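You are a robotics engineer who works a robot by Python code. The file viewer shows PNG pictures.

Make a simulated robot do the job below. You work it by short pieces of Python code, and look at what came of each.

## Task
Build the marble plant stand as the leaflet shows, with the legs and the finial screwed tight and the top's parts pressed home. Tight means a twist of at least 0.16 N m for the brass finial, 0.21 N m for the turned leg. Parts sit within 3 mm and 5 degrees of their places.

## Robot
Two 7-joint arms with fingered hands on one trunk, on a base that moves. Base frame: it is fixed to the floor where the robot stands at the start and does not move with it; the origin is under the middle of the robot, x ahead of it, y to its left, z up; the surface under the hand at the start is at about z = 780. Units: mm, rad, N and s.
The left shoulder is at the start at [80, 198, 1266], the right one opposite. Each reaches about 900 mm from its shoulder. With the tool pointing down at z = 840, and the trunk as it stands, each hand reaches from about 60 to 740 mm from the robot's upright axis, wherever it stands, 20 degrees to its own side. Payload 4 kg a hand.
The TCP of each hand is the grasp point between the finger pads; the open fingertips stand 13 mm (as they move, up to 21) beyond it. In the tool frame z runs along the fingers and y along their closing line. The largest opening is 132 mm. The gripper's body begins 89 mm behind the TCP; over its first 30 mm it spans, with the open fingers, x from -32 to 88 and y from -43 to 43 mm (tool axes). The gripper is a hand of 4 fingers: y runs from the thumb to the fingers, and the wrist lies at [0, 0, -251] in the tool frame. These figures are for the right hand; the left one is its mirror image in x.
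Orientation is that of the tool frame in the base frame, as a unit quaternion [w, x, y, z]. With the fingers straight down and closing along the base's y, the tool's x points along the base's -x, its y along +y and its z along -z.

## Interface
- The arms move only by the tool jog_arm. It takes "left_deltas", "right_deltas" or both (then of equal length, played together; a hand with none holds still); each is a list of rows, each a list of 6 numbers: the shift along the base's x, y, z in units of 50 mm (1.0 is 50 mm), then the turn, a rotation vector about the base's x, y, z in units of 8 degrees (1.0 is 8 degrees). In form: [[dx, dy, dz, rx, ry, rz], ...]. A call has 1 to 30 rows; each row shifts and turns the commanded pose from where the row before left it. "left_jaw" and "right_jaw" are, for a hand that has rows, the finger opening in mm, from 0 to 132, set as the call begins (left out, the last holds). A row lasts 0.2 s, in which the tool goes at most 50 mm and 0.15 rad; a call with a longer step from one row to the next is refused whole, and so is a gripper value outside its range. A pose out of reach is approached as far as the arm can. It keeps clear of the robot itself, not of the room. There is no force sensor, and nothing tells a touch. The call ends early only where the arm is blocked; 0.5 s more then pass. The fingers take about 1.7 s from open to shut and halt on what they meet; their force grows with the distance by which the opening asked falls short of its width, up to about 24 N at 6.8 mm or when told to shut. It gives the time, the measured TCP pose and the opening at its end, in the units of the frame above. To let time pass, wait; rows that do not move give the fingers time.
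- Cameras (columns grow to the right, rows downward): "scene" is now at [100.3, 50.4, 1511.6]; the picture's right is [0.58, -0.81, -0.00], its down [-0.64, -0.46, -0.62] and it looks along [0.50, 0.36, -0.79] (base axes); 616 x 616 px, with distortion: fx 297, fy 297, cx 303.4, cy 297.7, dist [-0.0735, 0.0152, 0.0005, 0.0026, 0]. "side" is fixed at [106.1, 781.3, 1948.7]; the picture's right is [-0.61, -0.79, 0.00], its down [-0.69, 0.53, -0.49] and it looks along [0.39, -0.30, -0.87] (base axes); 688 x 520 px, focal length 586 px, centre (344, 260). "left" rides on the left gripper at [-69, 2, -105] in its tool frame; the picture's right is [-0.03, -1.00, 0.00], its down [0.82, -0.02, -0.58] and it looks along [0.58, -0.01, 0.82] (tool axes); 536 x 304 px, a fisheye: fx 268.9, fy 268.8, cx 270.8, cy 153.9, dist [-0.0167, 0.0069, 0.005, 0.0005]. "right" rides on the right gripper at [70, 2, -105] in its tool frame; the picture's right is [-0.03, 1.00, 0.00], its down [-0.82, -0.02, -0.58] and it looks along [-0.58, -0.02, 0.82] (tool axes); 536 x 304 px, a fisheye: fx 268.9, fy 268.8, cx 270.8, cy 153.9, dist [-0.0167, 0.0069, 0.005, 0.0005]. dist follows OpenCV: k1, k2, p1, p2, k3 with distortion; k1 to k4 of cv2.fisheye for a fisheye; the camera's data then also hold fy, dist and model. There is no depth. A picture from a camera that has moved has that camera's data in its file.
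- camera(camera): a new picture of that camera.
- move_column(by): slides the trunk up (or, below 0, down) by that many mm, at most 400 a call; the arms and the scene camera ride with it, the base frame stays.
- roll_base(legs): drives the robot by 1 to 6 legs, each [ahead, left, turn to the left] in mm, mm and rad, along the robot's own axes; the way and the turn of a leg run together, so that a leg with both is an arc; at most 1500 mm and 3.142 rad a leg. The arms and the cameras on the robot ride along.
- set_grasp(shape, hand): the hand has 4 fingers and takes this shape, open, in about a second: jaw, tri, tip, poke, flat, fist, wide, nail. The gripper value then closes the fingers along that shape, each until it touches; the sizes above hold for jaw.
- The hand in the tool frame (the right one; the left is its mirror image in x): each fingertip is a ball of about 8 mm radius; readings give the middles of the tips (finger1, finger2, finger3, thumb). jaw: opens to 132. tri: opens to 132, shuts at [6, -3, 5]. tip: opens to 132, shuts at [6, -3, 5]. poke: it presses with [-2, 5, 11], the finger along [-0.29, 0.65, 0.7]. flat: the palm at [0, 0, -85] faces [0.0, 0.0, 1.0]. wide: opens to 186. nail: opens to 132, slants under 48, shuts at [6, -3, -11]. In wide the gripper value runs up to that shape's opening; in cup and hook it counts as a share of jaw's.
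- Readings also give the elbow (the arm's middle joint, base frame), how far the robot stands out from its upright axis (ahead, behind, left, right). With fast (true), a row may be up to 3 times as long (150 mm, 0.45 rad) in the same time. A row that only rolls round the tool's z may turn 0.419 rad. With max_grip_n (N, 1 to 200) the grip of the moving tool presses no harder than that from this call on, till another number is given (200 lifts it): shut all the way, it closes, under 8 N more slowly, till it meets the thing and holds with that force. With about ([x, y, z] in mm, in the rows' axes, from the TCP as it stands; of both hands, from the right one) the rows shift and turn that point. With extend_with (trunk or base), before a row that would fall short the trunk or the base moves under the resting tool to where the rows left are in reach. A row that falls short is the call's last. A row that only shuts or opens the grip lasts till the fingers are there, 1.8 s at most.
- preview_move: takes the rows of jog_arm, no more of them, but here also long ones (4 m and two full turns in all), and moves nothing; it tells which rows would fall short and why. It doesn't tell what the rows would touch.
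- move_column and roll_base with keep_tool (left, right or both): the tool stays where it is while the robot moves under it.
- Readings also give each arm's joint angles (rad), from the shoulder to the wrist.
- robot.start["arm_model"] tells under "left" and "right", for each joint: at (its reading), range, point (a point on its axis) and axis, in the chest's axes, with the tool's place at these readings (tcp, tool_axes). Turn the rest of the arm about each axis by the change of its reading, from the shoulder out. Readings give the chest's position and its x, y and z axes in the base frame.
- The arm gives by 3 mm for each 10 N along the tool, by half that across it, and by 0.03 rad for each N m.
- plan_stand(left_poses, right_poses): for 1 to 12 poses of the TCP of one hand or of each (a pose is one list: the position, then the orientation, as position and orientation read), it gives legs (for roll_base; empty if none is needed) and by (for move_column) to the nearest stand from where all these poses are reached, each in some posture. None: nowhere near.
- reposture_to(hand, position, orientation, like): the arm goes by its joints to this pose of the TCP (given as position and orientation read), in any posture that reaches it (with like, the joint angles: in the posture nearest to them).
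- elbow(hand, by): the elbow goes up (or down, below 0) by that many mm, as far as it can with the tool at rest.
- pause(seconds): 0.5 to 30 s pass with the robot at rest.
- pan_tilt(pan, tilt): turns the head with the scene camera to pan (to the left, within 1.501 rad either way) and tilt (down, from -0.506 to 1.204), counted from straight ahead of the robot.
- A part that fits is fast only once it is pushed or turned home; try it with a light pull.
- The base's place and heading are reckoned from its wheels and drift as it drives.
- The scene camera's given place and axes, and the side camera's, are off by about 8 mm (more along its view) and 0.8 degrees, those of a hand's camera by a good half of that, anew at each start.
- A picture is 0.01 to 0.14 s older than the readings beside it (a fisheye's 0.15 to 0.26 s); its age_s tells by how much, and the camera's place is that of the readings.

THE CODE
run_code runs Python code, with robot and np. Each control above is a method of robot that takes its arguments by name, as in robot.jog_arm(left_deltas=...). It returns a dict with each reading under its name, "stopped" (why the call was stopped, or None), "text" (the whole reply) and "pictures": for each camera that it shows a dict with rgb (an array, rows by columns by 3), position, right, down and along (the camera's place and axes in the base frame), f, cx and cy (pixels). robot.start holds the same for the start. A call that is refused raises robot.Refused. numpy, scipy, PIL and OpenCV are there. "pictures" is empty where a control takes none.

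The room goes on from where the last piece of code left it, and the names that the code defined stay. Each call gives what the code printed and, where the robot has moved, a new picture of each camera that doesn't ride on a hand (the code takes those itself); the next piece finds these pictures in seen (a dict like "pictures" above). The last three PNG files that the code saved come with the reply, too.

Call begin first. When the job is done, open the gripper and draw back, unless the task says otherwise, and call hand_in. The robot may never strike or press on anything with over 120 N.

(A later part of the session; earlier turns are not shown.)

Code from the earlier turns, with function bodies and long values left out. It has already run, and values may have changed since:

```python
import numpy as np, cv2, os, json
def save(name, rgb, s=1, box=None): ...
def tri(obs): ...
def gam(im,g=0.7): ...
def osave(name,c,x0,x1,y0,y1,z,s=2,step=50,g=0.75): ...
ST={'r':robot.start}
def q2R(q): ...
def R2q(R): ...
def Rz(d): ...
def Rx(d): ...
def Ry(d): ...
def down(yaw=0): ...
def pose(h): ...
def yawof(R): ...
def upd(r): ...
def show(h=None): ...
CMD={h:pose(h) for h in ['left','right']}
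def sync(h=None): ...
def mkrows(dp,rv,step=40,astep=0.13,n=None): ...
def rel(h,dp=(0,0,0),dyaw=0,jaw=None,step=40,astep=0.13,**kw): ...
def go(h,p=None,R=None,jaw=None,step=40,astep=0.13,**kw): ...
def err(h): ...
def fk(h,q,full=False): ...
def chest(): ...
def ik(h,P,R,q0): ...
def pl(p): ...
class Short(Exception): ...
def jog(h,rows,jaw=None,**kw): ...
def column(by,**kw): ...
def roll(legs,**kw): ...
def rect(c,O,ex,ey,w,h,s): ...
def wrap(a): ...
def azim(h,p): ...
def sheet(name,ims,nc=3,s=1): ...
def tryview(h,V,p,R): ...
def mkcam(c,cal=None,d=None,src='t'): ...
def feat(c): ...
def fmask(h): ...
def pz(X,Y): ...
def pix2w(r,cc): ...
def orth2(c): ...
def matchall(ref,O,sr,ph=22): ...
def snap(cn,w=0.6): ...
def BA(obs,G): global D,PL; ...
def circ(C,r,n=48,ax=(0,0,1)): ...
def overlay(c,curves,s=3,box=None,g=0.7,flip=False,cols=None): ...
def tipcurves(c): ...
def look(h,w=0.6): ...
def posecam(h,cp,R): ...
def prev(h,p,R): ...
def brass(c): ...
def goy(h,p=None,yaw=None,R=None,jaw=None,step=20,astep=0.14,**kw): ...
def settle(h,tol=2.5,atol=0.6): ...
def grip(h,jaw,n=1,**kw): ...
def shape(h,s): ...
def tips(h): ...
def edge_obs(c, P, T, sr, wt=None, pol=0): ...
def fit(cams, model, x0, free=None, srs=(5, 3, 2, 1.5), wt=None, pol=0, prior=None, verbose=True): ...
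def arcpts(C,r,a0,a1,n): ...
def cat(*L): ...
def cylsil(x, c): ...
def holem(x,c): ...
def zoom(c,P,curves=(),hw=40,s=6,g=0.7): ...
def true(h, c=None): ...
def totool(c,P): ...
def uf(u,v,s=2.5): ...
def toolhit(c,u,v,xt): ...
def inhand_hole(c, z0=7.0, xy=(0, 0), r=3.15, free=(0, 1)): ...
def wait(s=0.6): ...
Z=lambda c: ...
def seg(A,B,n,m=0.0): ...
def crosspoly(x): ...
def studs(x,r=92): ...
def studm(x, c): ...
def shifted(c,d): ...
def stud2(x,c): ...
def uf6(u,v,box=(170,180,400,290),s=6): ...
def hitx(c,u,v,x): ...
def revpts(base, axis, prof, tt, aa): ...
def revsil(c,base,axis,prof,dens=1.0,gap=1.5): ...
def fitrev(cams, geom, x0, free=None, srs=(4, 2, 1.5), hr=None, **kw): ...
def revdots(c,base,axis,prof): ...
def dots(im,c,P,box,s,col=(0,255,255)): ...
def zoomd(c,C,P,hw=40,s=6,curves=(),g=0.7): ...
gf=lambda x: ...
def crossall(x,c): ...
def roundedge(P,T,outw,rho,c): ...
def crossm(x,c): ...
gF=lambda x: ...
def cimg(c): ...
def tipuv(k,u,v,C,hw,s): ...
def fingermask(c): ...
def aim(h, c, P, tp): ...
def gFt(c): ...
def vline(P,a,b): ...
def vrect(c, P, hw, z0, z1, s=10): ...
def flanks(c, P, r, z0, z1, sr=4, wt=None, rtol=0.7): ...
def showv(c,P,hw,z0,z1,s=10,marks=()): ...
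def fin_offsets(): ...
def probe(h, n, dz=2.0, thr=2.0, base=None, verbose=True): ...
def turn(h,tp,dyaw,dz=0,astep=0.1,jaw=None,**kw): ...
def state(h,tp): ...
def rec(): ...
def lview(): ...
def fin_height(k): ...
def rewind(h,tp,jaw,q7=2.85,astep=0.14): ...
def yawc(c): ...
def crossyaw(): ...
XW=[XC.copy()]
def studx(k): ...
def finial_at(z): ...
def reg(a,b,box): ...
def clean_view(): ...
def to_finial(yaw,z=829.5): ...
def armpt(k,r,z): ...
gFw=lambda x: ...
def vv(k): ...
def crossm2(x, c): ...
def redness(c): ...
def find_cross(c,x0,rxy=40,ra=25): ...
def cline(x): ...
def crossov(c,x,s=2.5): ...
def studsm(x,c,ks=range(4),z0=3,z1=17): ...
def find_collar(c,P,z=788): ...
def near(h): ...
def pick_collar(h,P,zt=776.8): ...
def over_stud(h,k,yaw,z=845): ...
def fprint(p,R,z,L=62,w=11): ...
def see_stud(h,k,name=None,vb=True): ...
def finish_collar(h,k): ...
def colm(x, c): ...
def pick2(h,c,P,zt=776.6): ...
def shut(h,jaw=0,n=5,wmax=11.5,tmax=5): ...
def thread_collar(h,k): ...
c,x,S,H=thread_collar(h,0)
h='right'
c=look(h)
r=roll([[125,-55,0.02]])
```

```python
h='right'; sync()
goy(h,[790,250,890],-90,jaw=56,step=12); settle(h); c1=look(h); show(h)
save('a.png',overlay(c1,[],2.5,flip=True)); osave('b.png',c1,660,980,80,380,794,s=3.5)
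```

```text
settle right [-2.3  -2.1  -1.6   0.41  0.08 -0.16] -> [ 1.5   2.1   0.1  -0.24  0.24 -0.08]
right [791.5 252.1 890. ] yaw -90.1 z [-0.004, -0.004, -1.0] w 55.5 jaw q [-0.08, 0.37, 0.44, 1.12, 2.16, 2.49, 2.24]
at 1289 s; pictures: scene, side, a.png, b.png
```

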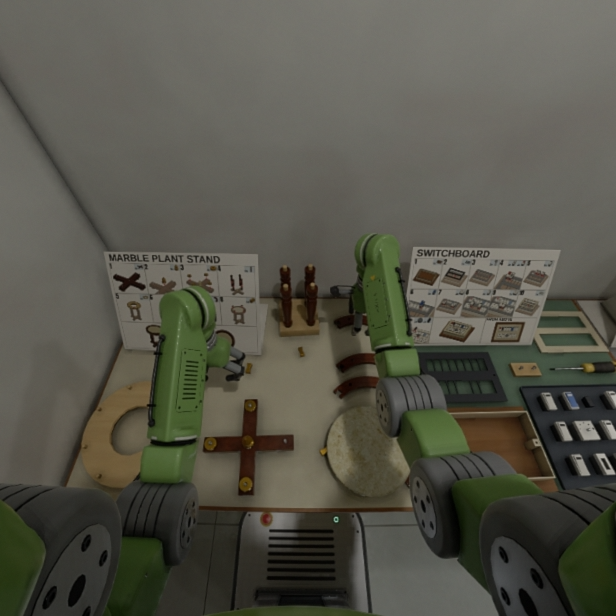

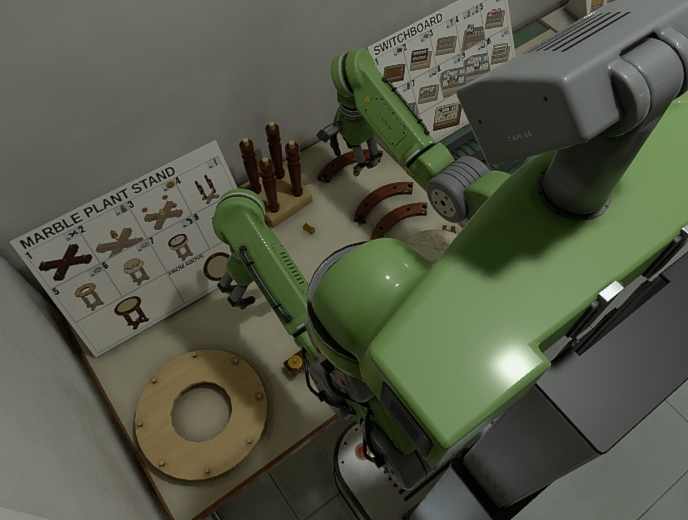

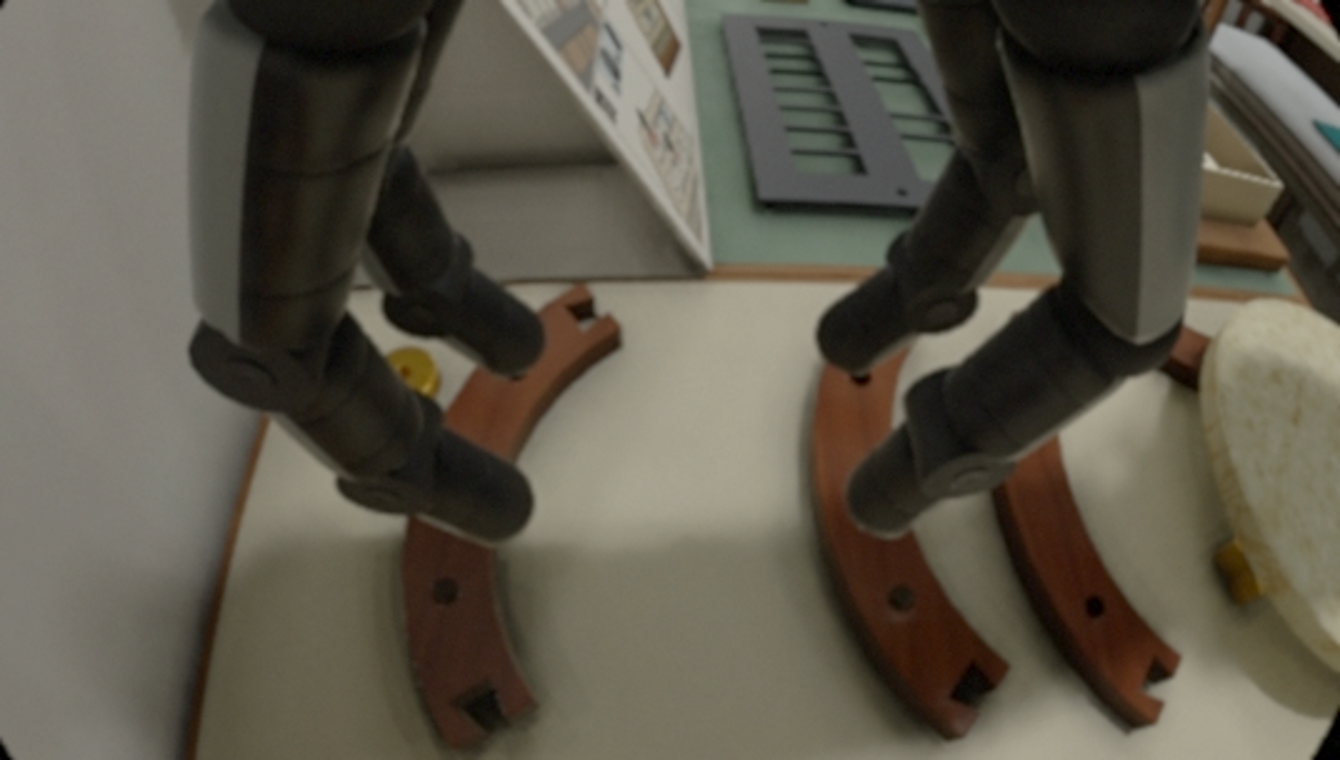

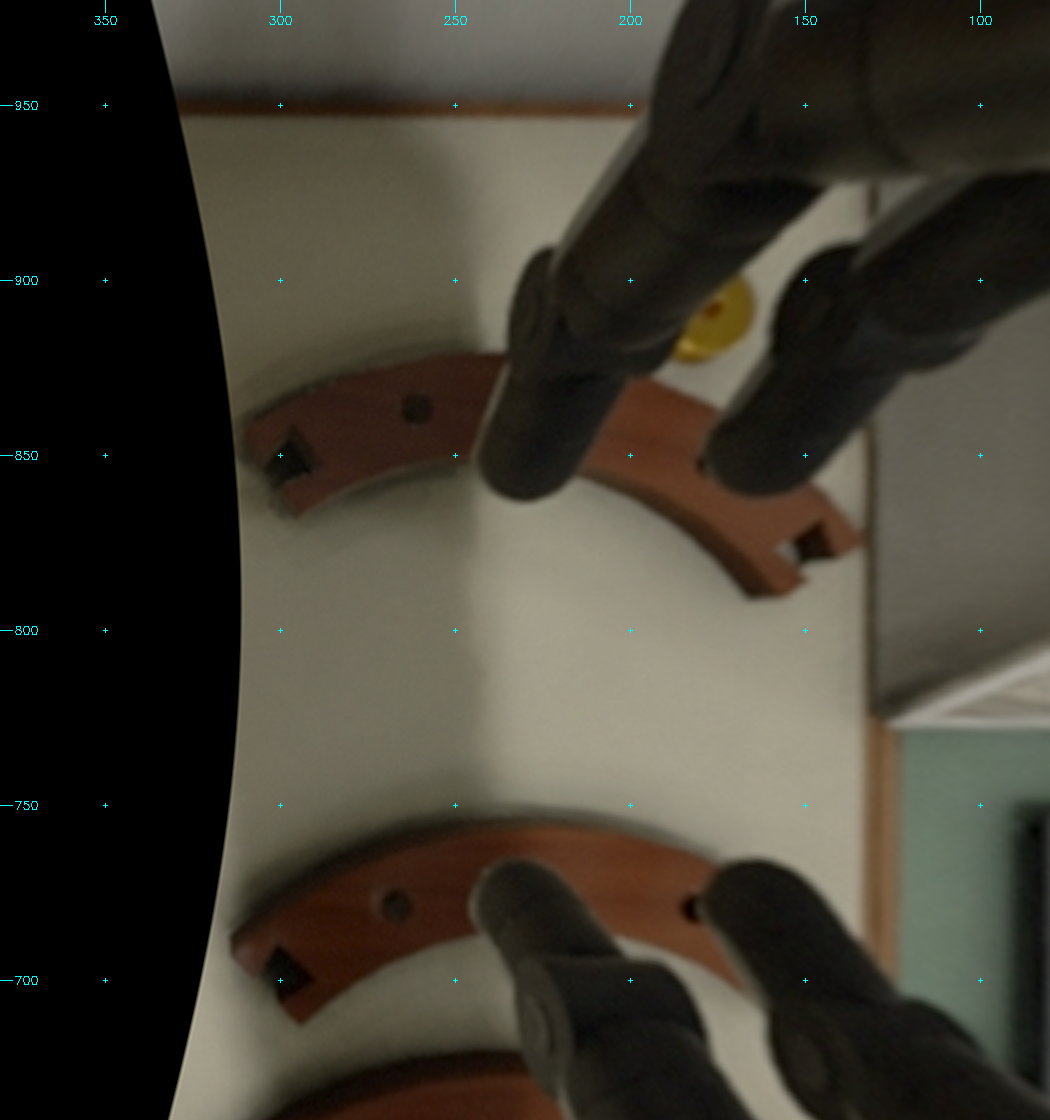

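```python
h='right'
goy(h,[840,236,850],-93,jaw=46,step=10); goy(h,[863,232,825],step=6); settle(h); c=look(h); show(h)
osave('b.png',c,760,980,120,330,794,s=4.5,step=20)
save('a.png',overlay(c,[np.array([[*(c['kp']+c['kR']@t)[:2],794]]) for t in tips(h)],2.5,flip=True)); print([(c['kp']+c['kR']@t).round(1) for t in tips(h)])
```

```text
settle right [ 2.6   1.4   1.3  -0.32  0.17  0.25] -> [ 0.5   0.6  -0.6  -0.34 -0.48 -0.16]
right [863.5 232.7 824.4] yaw -93.2 z [0.008, -0.006, -1.0] w 44.4 jaw q [-0.04, 0.79, 0.03, 0.77, 2.51, 1.93, 2.6]
[array([894.5, 250.1, 818.9]), array([892. , 213.9, 818.8]), array([830.9, 217.3, 819.2]), array([831.7, 253.7, 817.4])]
at 1295 s; pictures: scene, side, b.png, a.png
```

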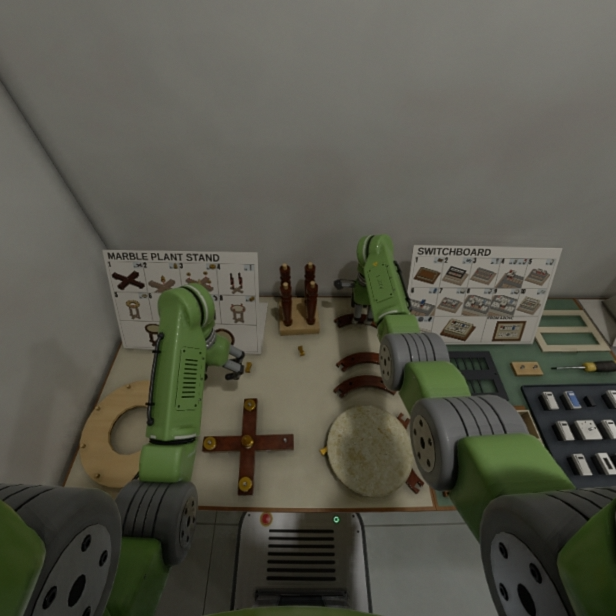

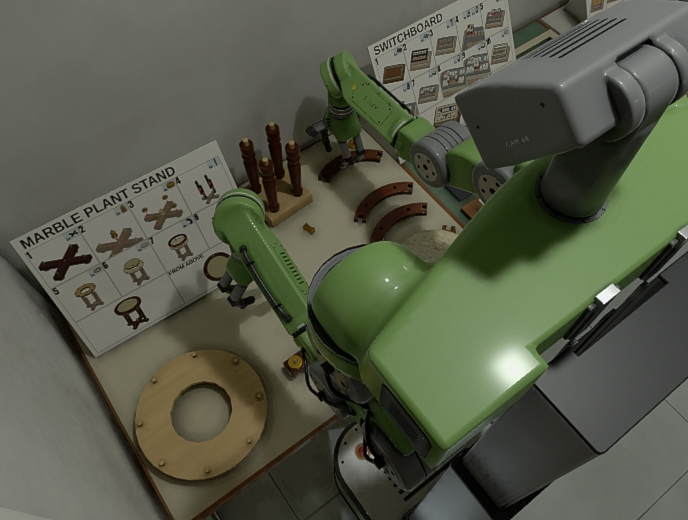

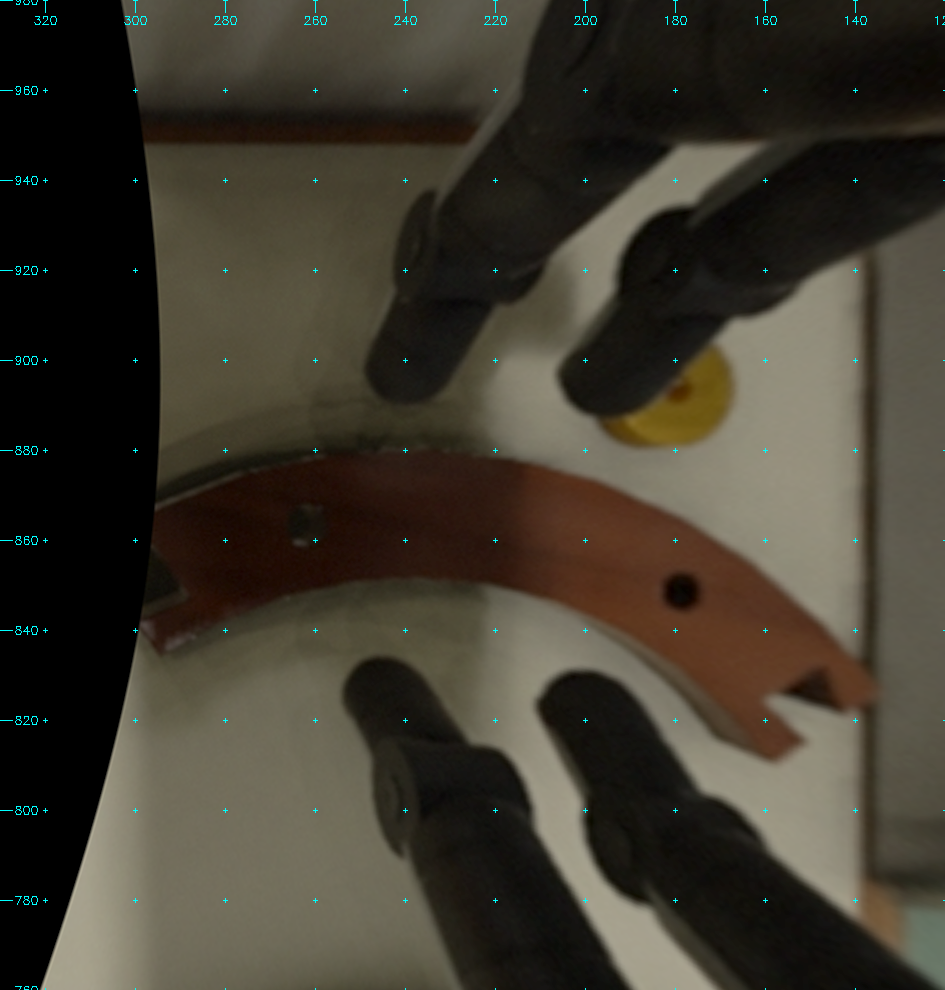

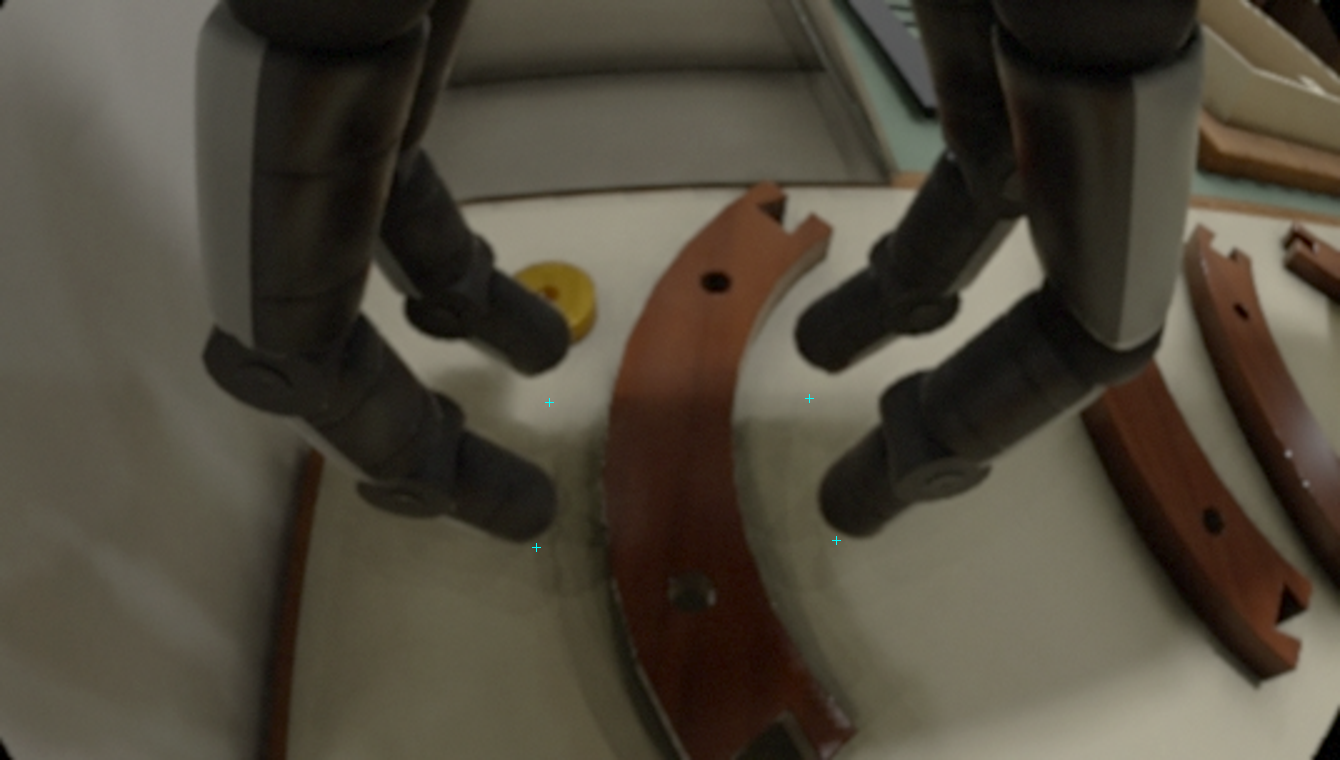

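```python
h='right'
rel(h,[864.2-c['kp'][0],0,796-c['kp'][2]],step=5); c=look(h); print(c['kp'])
grip(h,0,max_grip_n=10); wait(1.0); print(ST['r'][h+'_width'],tips(h).tolist())
rel(h,[0,0,12],step=4); c=look(h); i1=overlay(c,[],1.5,flip=True); print(ST['r'][h+'_width'],c['kp'])
rel(h,[-62,12,0],dyaw=8,step=8,astep=0.03); c=look(h); i2=overlay(c,[],1.5,flip=True); print(ST['r'][h+'_width'],c['kp'])
sheet('a.png',[i1,i2],2); osave('b.png',c,700,920,120,330,794+12,s=4.5,step=20)
```

```text
[862.62 230.8  797.31]
24.4 [[17.7, 22.1, 4.6], [-17.2, 22.3, 5.4], [-17.1, -19.4, 4.3], [18.7, -19.0, 5.2]]
24.4 [863.44 231.67 808.94]
24.4 [800.37 245.3  809.45]
at 1304 s; pictures: scene, side, a.png, b.png
```

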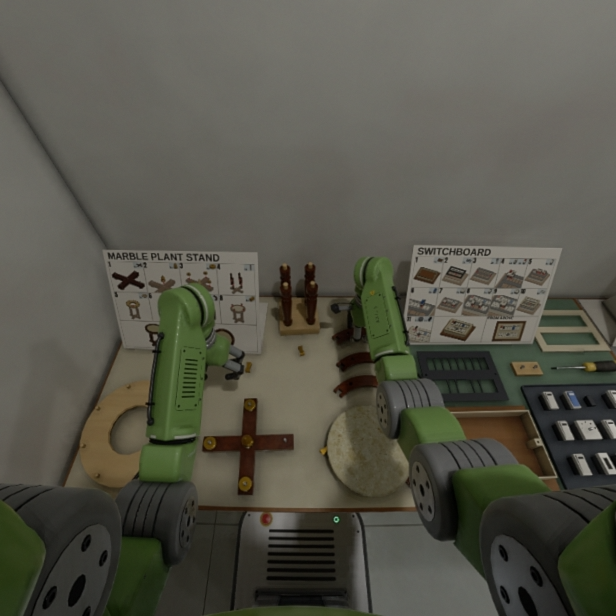

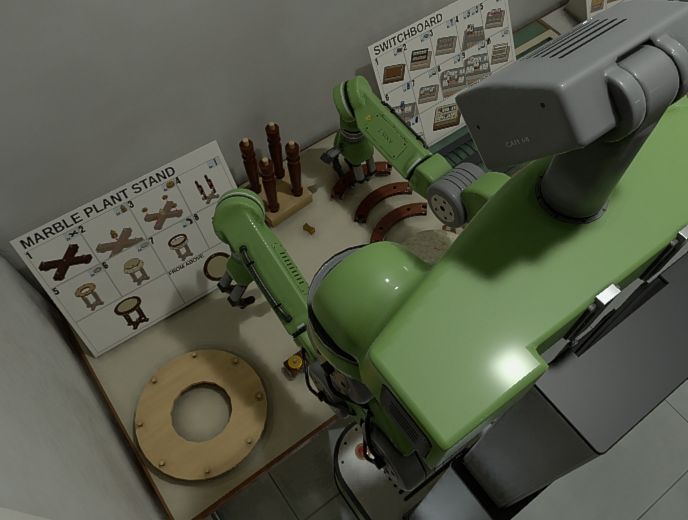

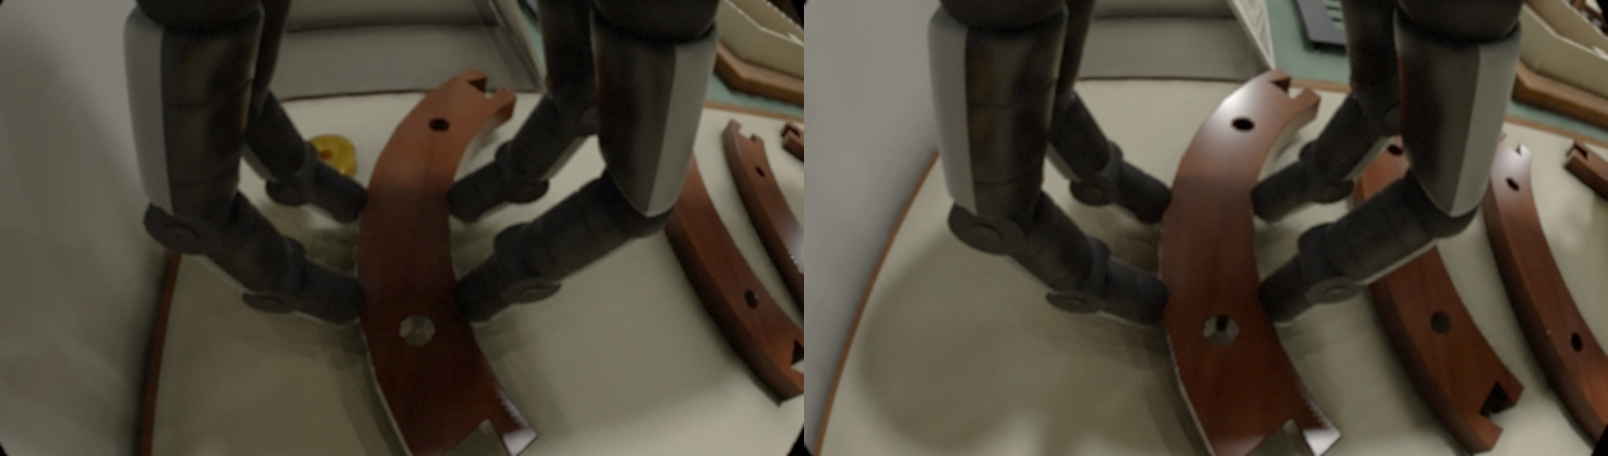

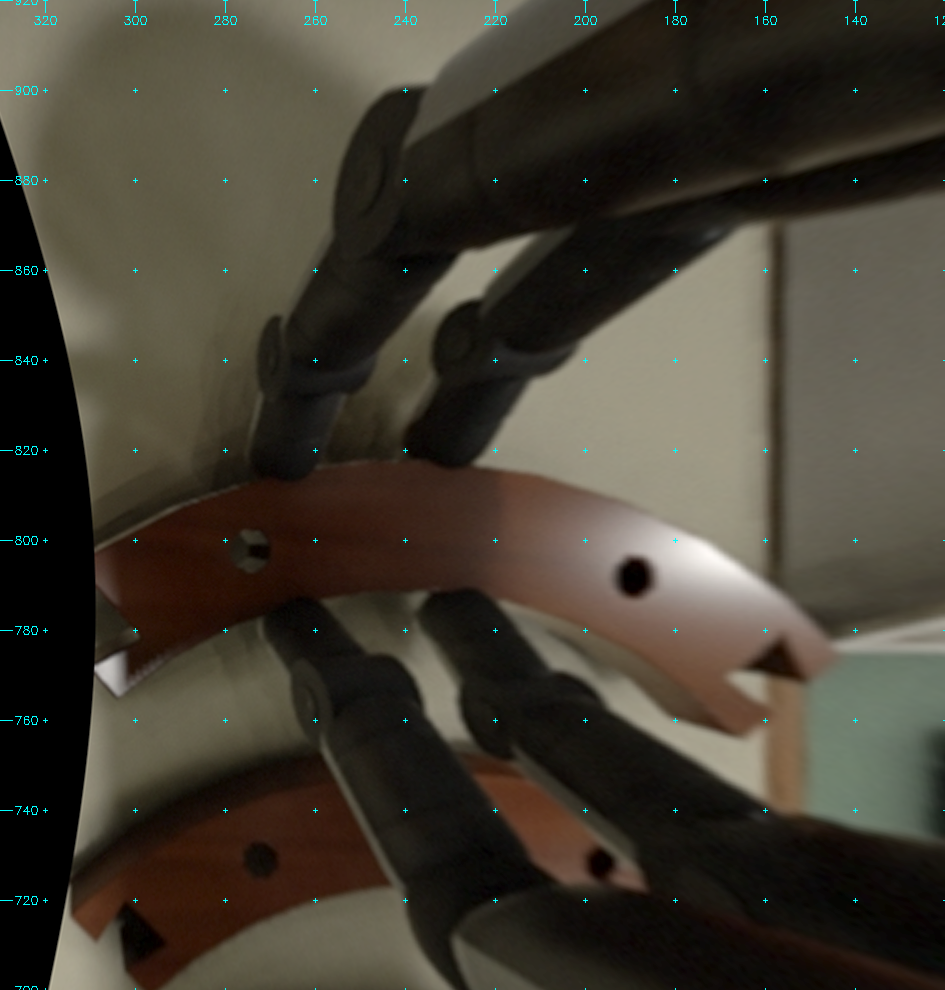

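```python
h='right'
rel(h,[0,0,-12.3],step=3); c=look(h); print(c['kp']); grip(h,42); wait(0.5)
rel(h,[0,0,45],step=8); grip(h,0,max_grip_n=10)
RT=Ry(-18)@down(-90); print(RT[:,2])
goy(h,[860,205,840],R=RT,step=8,astep=0.08); settle(h); c=look(h); show(h); print(tips(h))
PD,ho=find_collar(c,(895,175)); print(PD,ho)
save('a.png',overlay(c,[circ(PD,14),circ(PD,3.15)],2.5,flip=True))
```

```text
[800.92 244.18 797.61]
[ 0.31  0.   -0.95]
settle right [-1.8  -0.9   2.1   0.11 -0.31 -0.15] -> [-0.1  -0.9  -1.3  -0.05  0.19 -0.17]
right [859.9 204.1 838.7] yaw -90.2 z [0.306, -0.002, -0.952] w 0.3 jaw q [0.02, 0.42, 0.18, 1.23, 2.57, 1.82, 2.55]
[[ 18.4   5.9   5.6]
 [-18.3   6.8   4.9]
 [-18.1  -3.8   4.6]
 [ 19.1  -5.2   5.1]]
[895.17 172.96 788.  ] [-0.16 -0.83]
at 1318 s; pictures: scene, side, a.png
```

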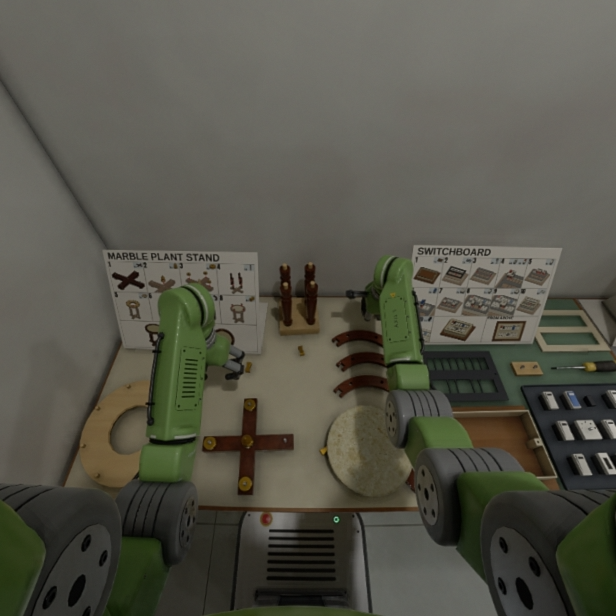

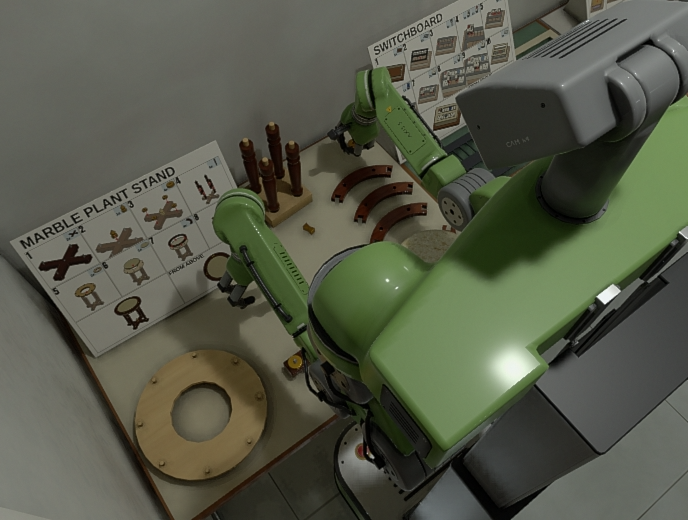

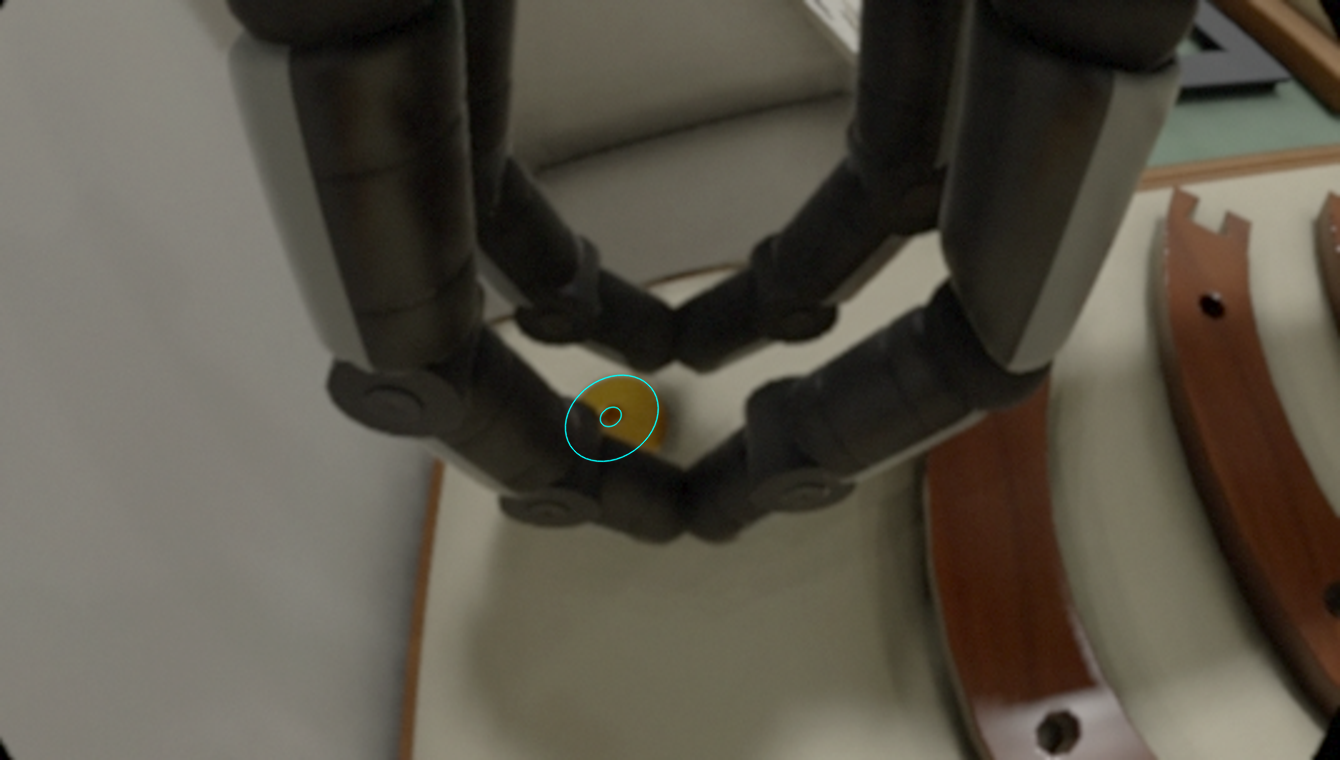

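```python
h='right'
goy(h,[780,230,880],-60,step=10,astep=0.1); shape(h,'nail'); sync(h); grip(h,40,max_grip_n=200)
goy('left',[640,610,930],step=10)
column(1265-chest()[0][2]); show()
R=down(-35); T=PD-R@[-18,0,0]; print(T); 
goy(h,[830,225,830],-35,step=10,astep=0.1); settle(h); prev(h,[T[0],T[1],776],R)
goy(h,[T[0]-8,T[1]+20,812],step=6); c=look(h); show(h)
P,ho=find_collar(c,PD[:2]); print(P,ho)
save('a.png',overlay(c,[circ(P,14),circ(P,3.15)]+fprint(P-R@[-18,0,0],R,785),2.5,flip=True))
```

```text
left [640.8 608.2 884. ] yaw 0.9 z [0.006, -0.002, -1.0] w 40.6 nail q [0.0, -0.61, 1.49, 1.1, 2.09, 2.59, -2.61]
right [779.7 229.8 830.8] yaw -59.7 z [-0.002, 0.001, -1.0] w 39.8 nail q [-0.03, 0.33, 0.42, 1.18, 2.15, 2.51, 1.65]
base [205.3, 411.5, -0.006] chest [209.0, 412.9, 1266.1] t 1329.7 out [655.0, 275.0, 275.0, 275.0]
[880.42 183.29 788.  ]
settle right [ 2.2   1.6   0.    0.07 -0.14 -0.28] -> [-0.7  -2.8  -0.8   0.07 -0.14 -0.28]
every row is in reach
right fingertips at the last pose, as now bent (base frame): [[881.0, 215.0, 787.0], [910.0, 194.0, 787.0], [878.0, 148.0, 787.0], [848.0, 169.0, 786.0]]
right [871.9 201.1 811.3] yaw -34.8 z [0.001, -0.004, -1.0] w 39.8 nail q [0.02, 0.82, 0.1, 0.73, 2.46, 2.02, 1.48]
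[893.52 172.19 788.  ] [ 0.77 -0.16]
at 1336 s; pictures: scene, side, a.png
```

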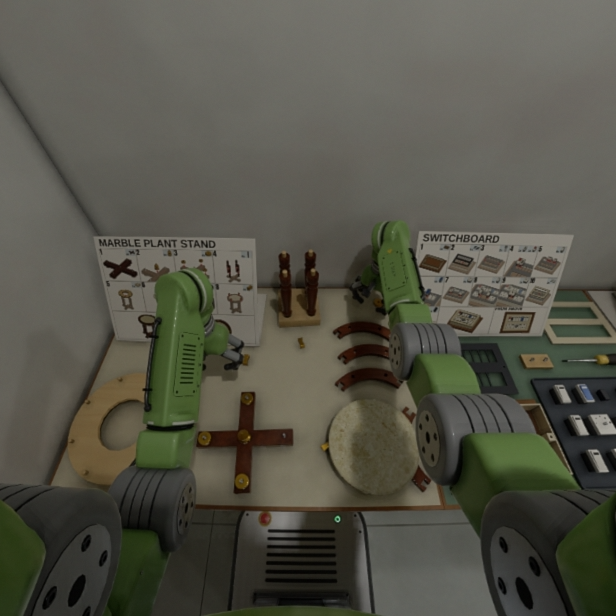

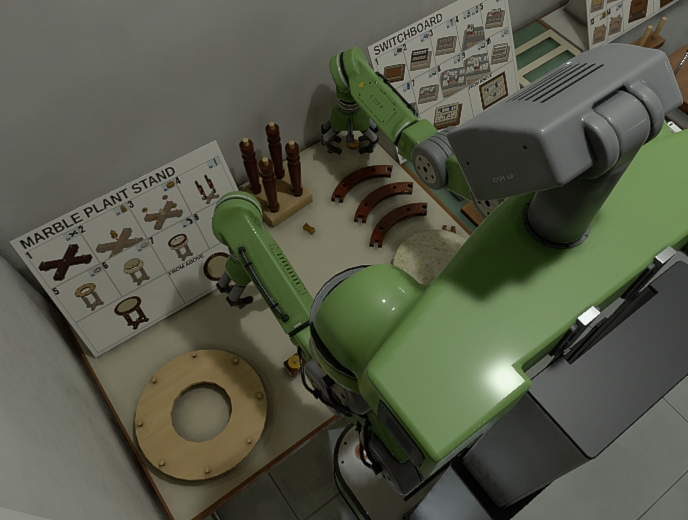

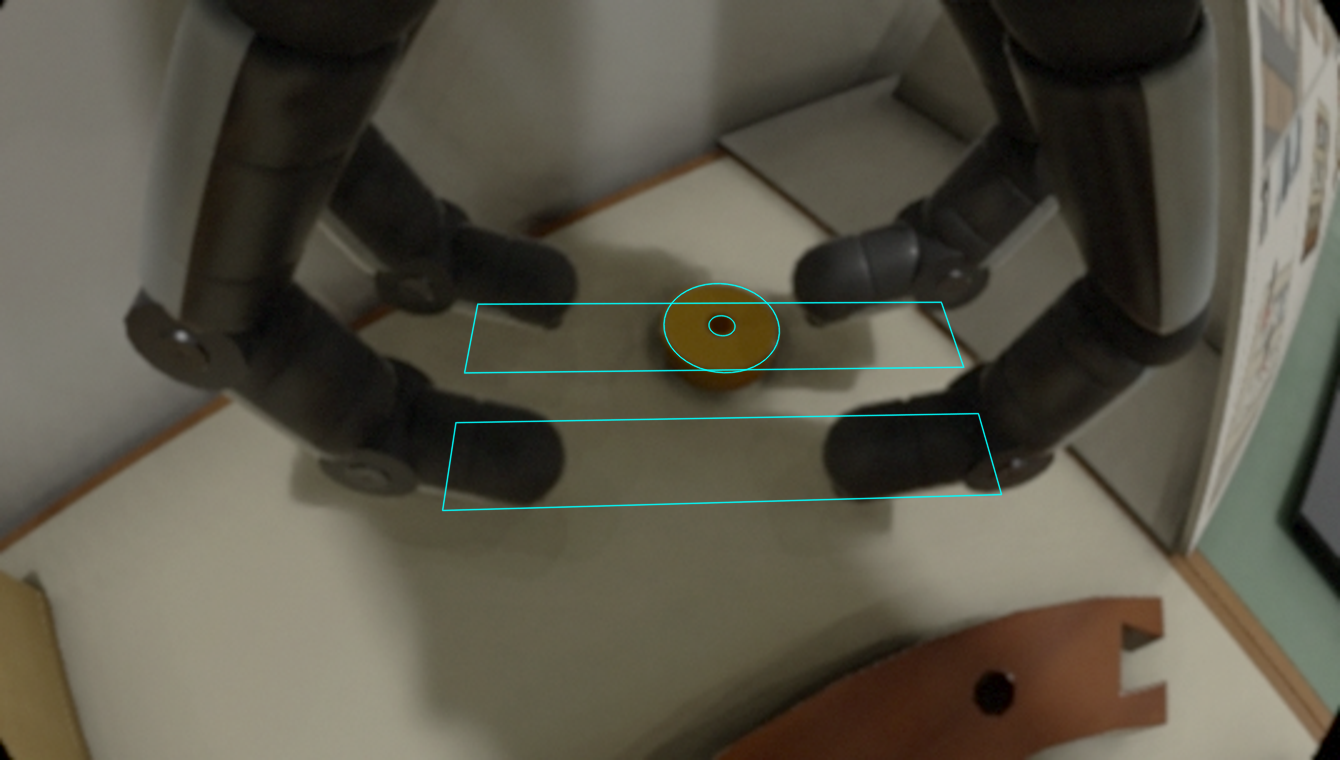

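```python
h='right'; d=aim(h,c,P,[-18,0,0])
rel(h,[d[0],d[1],-12],step=4); c=look(h); P,ho=find_collar(c,P[:2]); d=aim(h,c,P,[-18,0,0]); print(P,ho,d,c['kp'])
i1=overlay(c,[circ(P,14),circ(P,3.15)],1.5,flip=True); assert np.linalg.norm(d[:2])<5
rel(h,[d[0],d[1],782-c['kp'][2]],step=4); c=look(h); P2,ho=find_collar(c,P[:2]); d=aim(h,c,P2,[-18,0,0]); print(P2,ho,d,c['kp'])
i2=overlay(c,[circ(P2,14),circ(P2,3.15)],1.5,flip=True)
sheet('a.png',[i1,i2],2)
```

```text
[894.3  172.85 788.  ] [ 0.66 -0.89] [ -0.48   0.08 -11.5 ] [880.02 183.07 799.5 ]
[893.86 172.54 788.  ] [ 0.72 -0.83] [-0.04 -0.45  5.74] [879.15 183.3  782.22]
at 1340 s; pictures: scene, side, a.png
```

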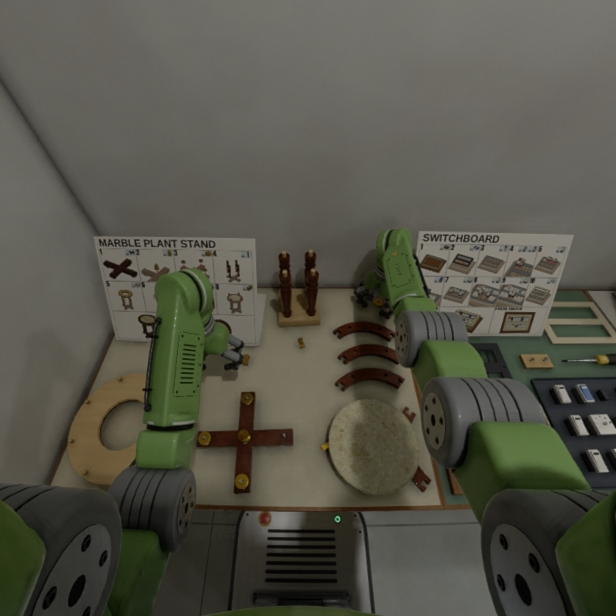

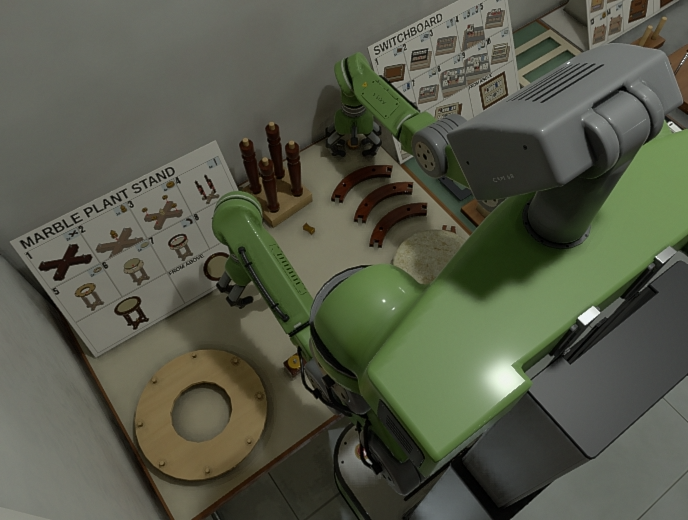

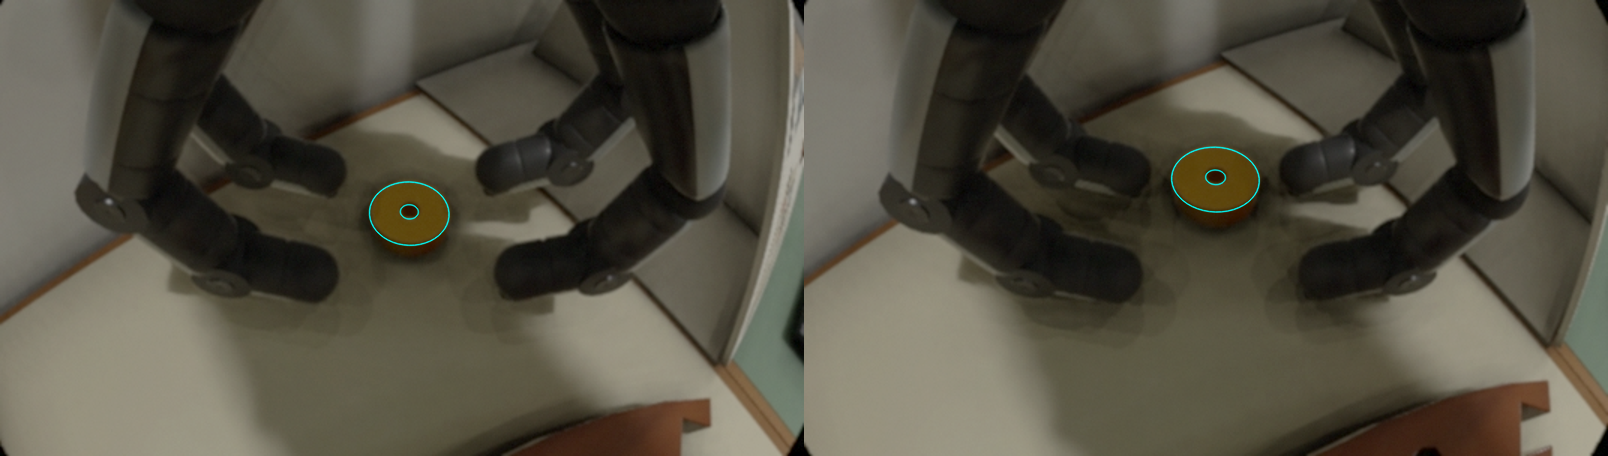

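```python
h='right'
rel(h,[0.3,-0.6,777.0-c['kp'][2]],step=3); c=look(h); print(c['kp'],totool(c,P2))
shut(h); print(tips(h).tolist())
rel(h,[0,0,8],step=4); c=look(h); i1=overlay(c,[],1.5,flip=True)
rel(h,[-12,45,26],step=6); c=look(h); xh=inhand_hole(c,-10.3,xy=(-18,0)); print(ST['r'][h+'_width'],c['kp'])
i2=overlay(c,[circ(c['kp']+c['kR']@xh[:3],14),circ(c['kp']+c['kR']@xh[:3],3.15)],1.5,flip=True); sheet('a.png',[i1,i2],2)
```

```text
[879.2  182.73 777.43] [-17.89  -0.03 -10.52]
closing [8.6, 8.6]
[[17.3, 4.2, -10.8], [-17.2, 19.0, -11.1], [-18.3, -18.4, -11.7], [18.1, -8.4, -10.9]]
fit [-19.77  -0.51 -10.3    3.15] n 26 med px 0.14
8.6 [867.1  228.11 810.87]
at 1355 s; pictures: scene, side, a.png
```

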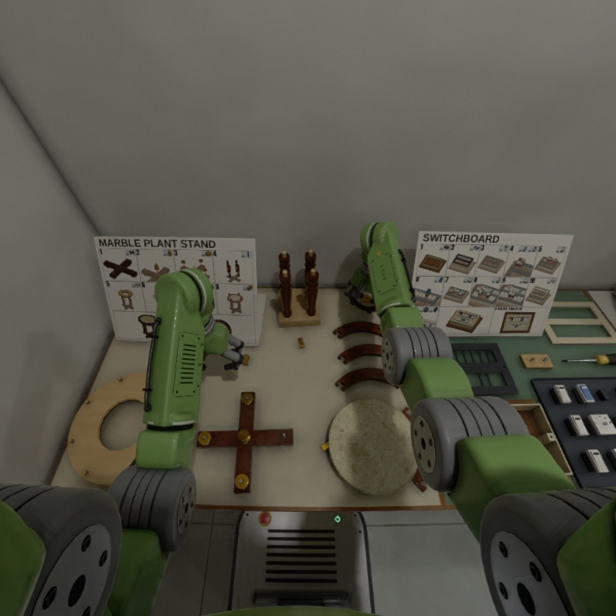

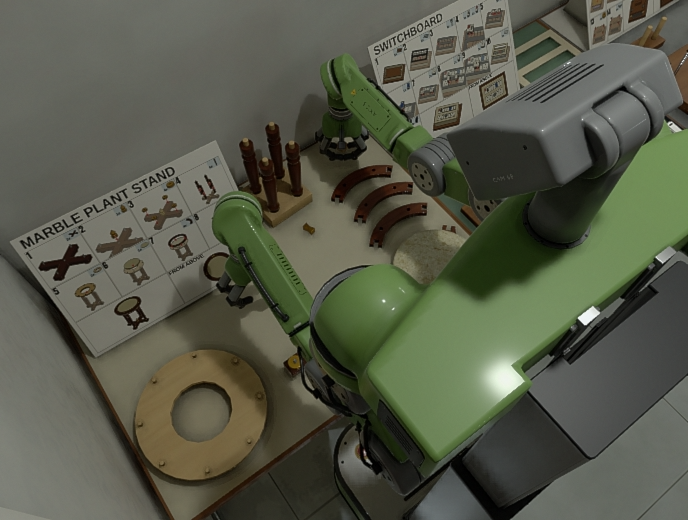

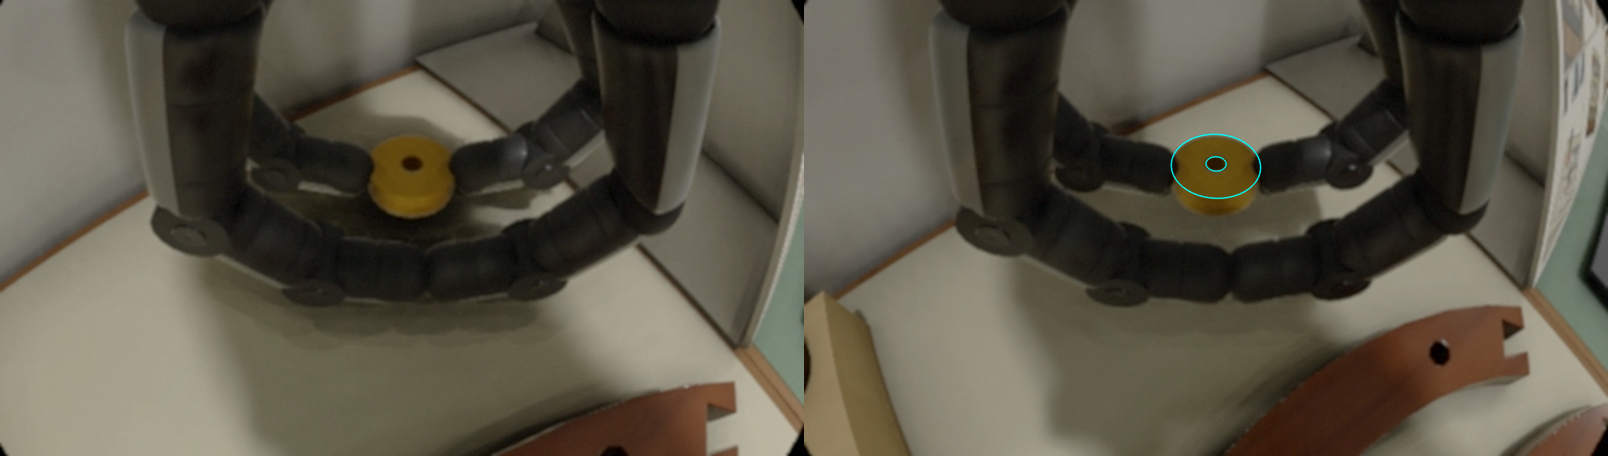

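```python
goy('left',[620,720,895],step=12)
h='right'
goy(h,[800,262,835],step=8); goy(h,[700,340,830],-10,step=10,astep=0.06); goy(h,[630,425,810],0,step=10,astep=0.06); c=look(h); xh=inhand_hole(c,-10.3,xy=(-18,0)); i1=overlay(c,[],1.5,flip=True)
rel(h,[0,0,778.5-c['kp'][2]],step=4); c=look(h); print(c['kp']); grip(h,40); wait(0.5); rel(h,[0,0,25],step=6); c=look(h)
PD,ho=find_collar(c,(c['kp']+c['kR']@[-19,0,0])[:2]); print(PD,ho); i2=overlay(c,[circ(PD,14)],1.5,flip=True)
rel(h,[0,0,60],step=12); goy(h,[660,280,880],30,step=15)
sheet('a.png',[i1,i2],2)
column(1350-chest()[0][2]); shape('right','jaw')
roll([[-125,55,0.006]]); show()
```

```text
fit [-19.78  -0.47 -10.3    3.15] n 26 med px 0.12
[629.4  424.49 778.15]
[648.75 424.61 788.  ] [ 0.53 -0.04]
left [487.4 780.  958.5] yaw 1.3 z [0.006, -0.002, -1.0] w 40.6 nail q [0.33, -0.61, 1.44, 1.14, 2.09, 2.59, -2.93]
right [531.2 338.9 944. ] yaw 30.1 z [0.002, -0.006, -1.0] w 132.0 jaw q [-0.18, -0.38, 1.21, 1.15, 2.06, 2.62, 0.14]
base [75.1, 469.1, 0.002] chest [77.6, 471.1, 1347.3] t 1387.2 out [518.0, 275.0, 387.0, 275.0]
at 1387 s; pictures: scene, side, a.png
```

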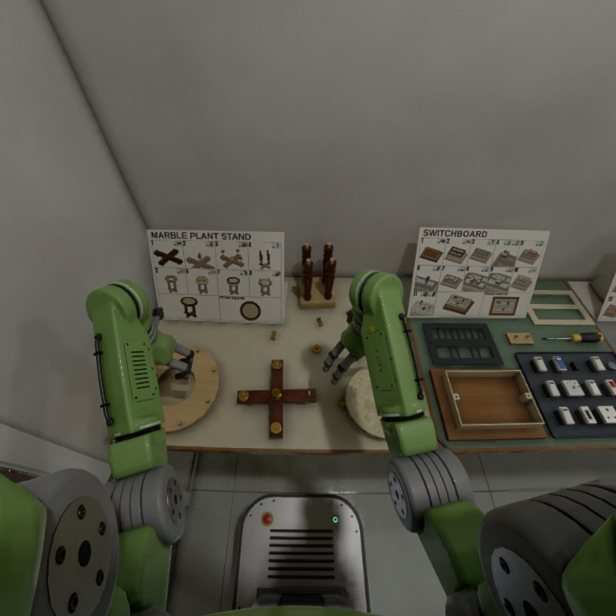

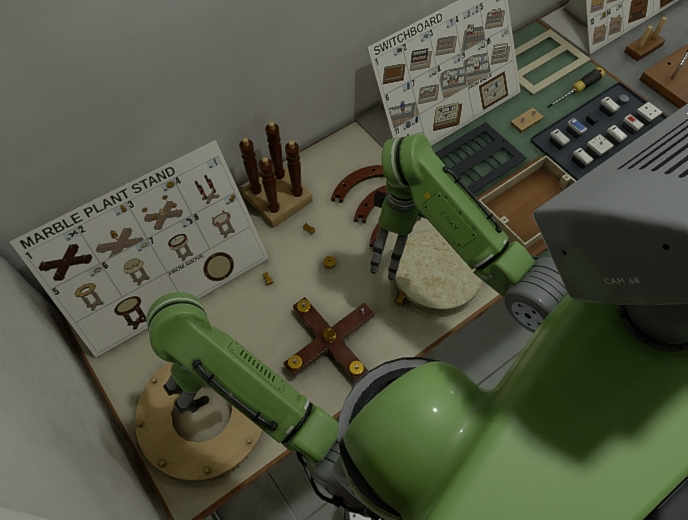

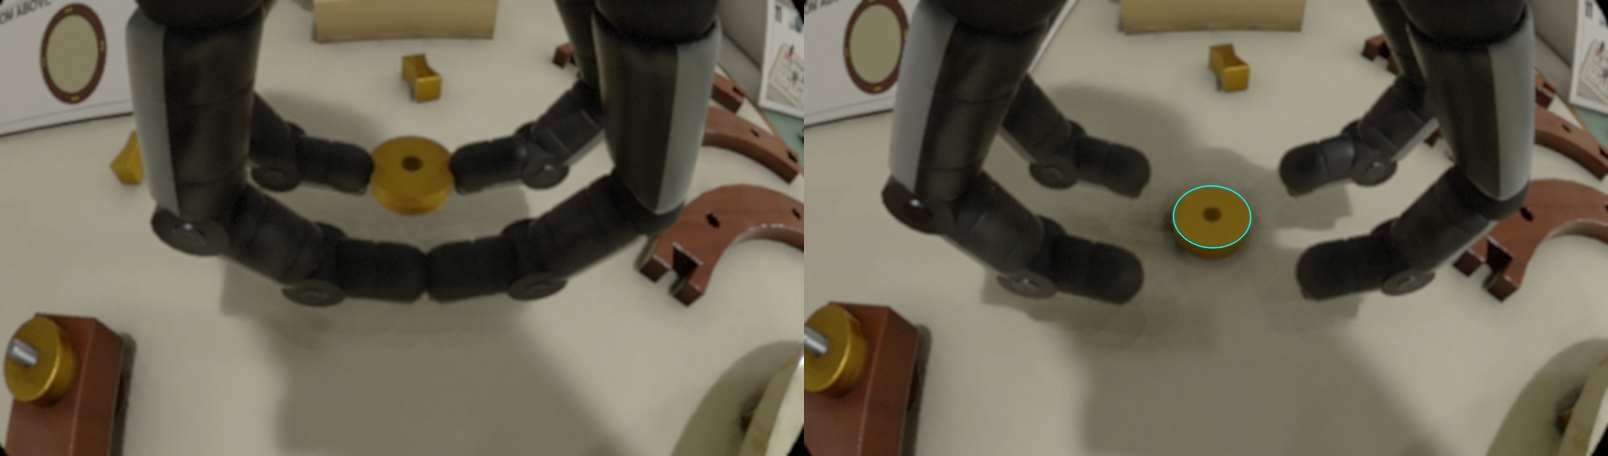

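```python
goy('right',[520,170,940],60,step=18)
h='left'; goy(h,[490,640,930],92,step=18); settle(h); c=look(h); x=find_cross(c,XW[0]); print(x-XW[0]); dx=x[:2]-XW[0][:2]; XW[0]=x
goy(h,[580,520,910],200,step=18)
R=down(268); T=PD+[*dx,0]-R@[-18,0,0]; goy(h,[T[0],T[1],860],268,step=12); settle(h); show(h); c=look(h)
P,ho=find_collar(c,PD[:2]+dx); print(P,ho)
save('a.png',overlay(c,[circ(P,14),circ(P,3.15)]+fprint(P-R@[-18,0,0],R,785),2.5,flip=True))
```

```text
fit [489.   538.78 809.     1.78 108.83  16.97  20.  ] n 97 med px 0.33
[ 0.34  0.34  0.   -0.44  0.    0.    0.  ]
left [650.9 443.3 860.6] yaw -92.3 z [-0.001, 0.001, -1.0] w 40.6 nail q [-0.43, 0.65, 0.01, 1.05, 2.42, 2.11, 2.8]
[647.86 425.01 788.  ] [ 0.69 -0.31]
at 1402 s; pictures: scene, side, a.png
```

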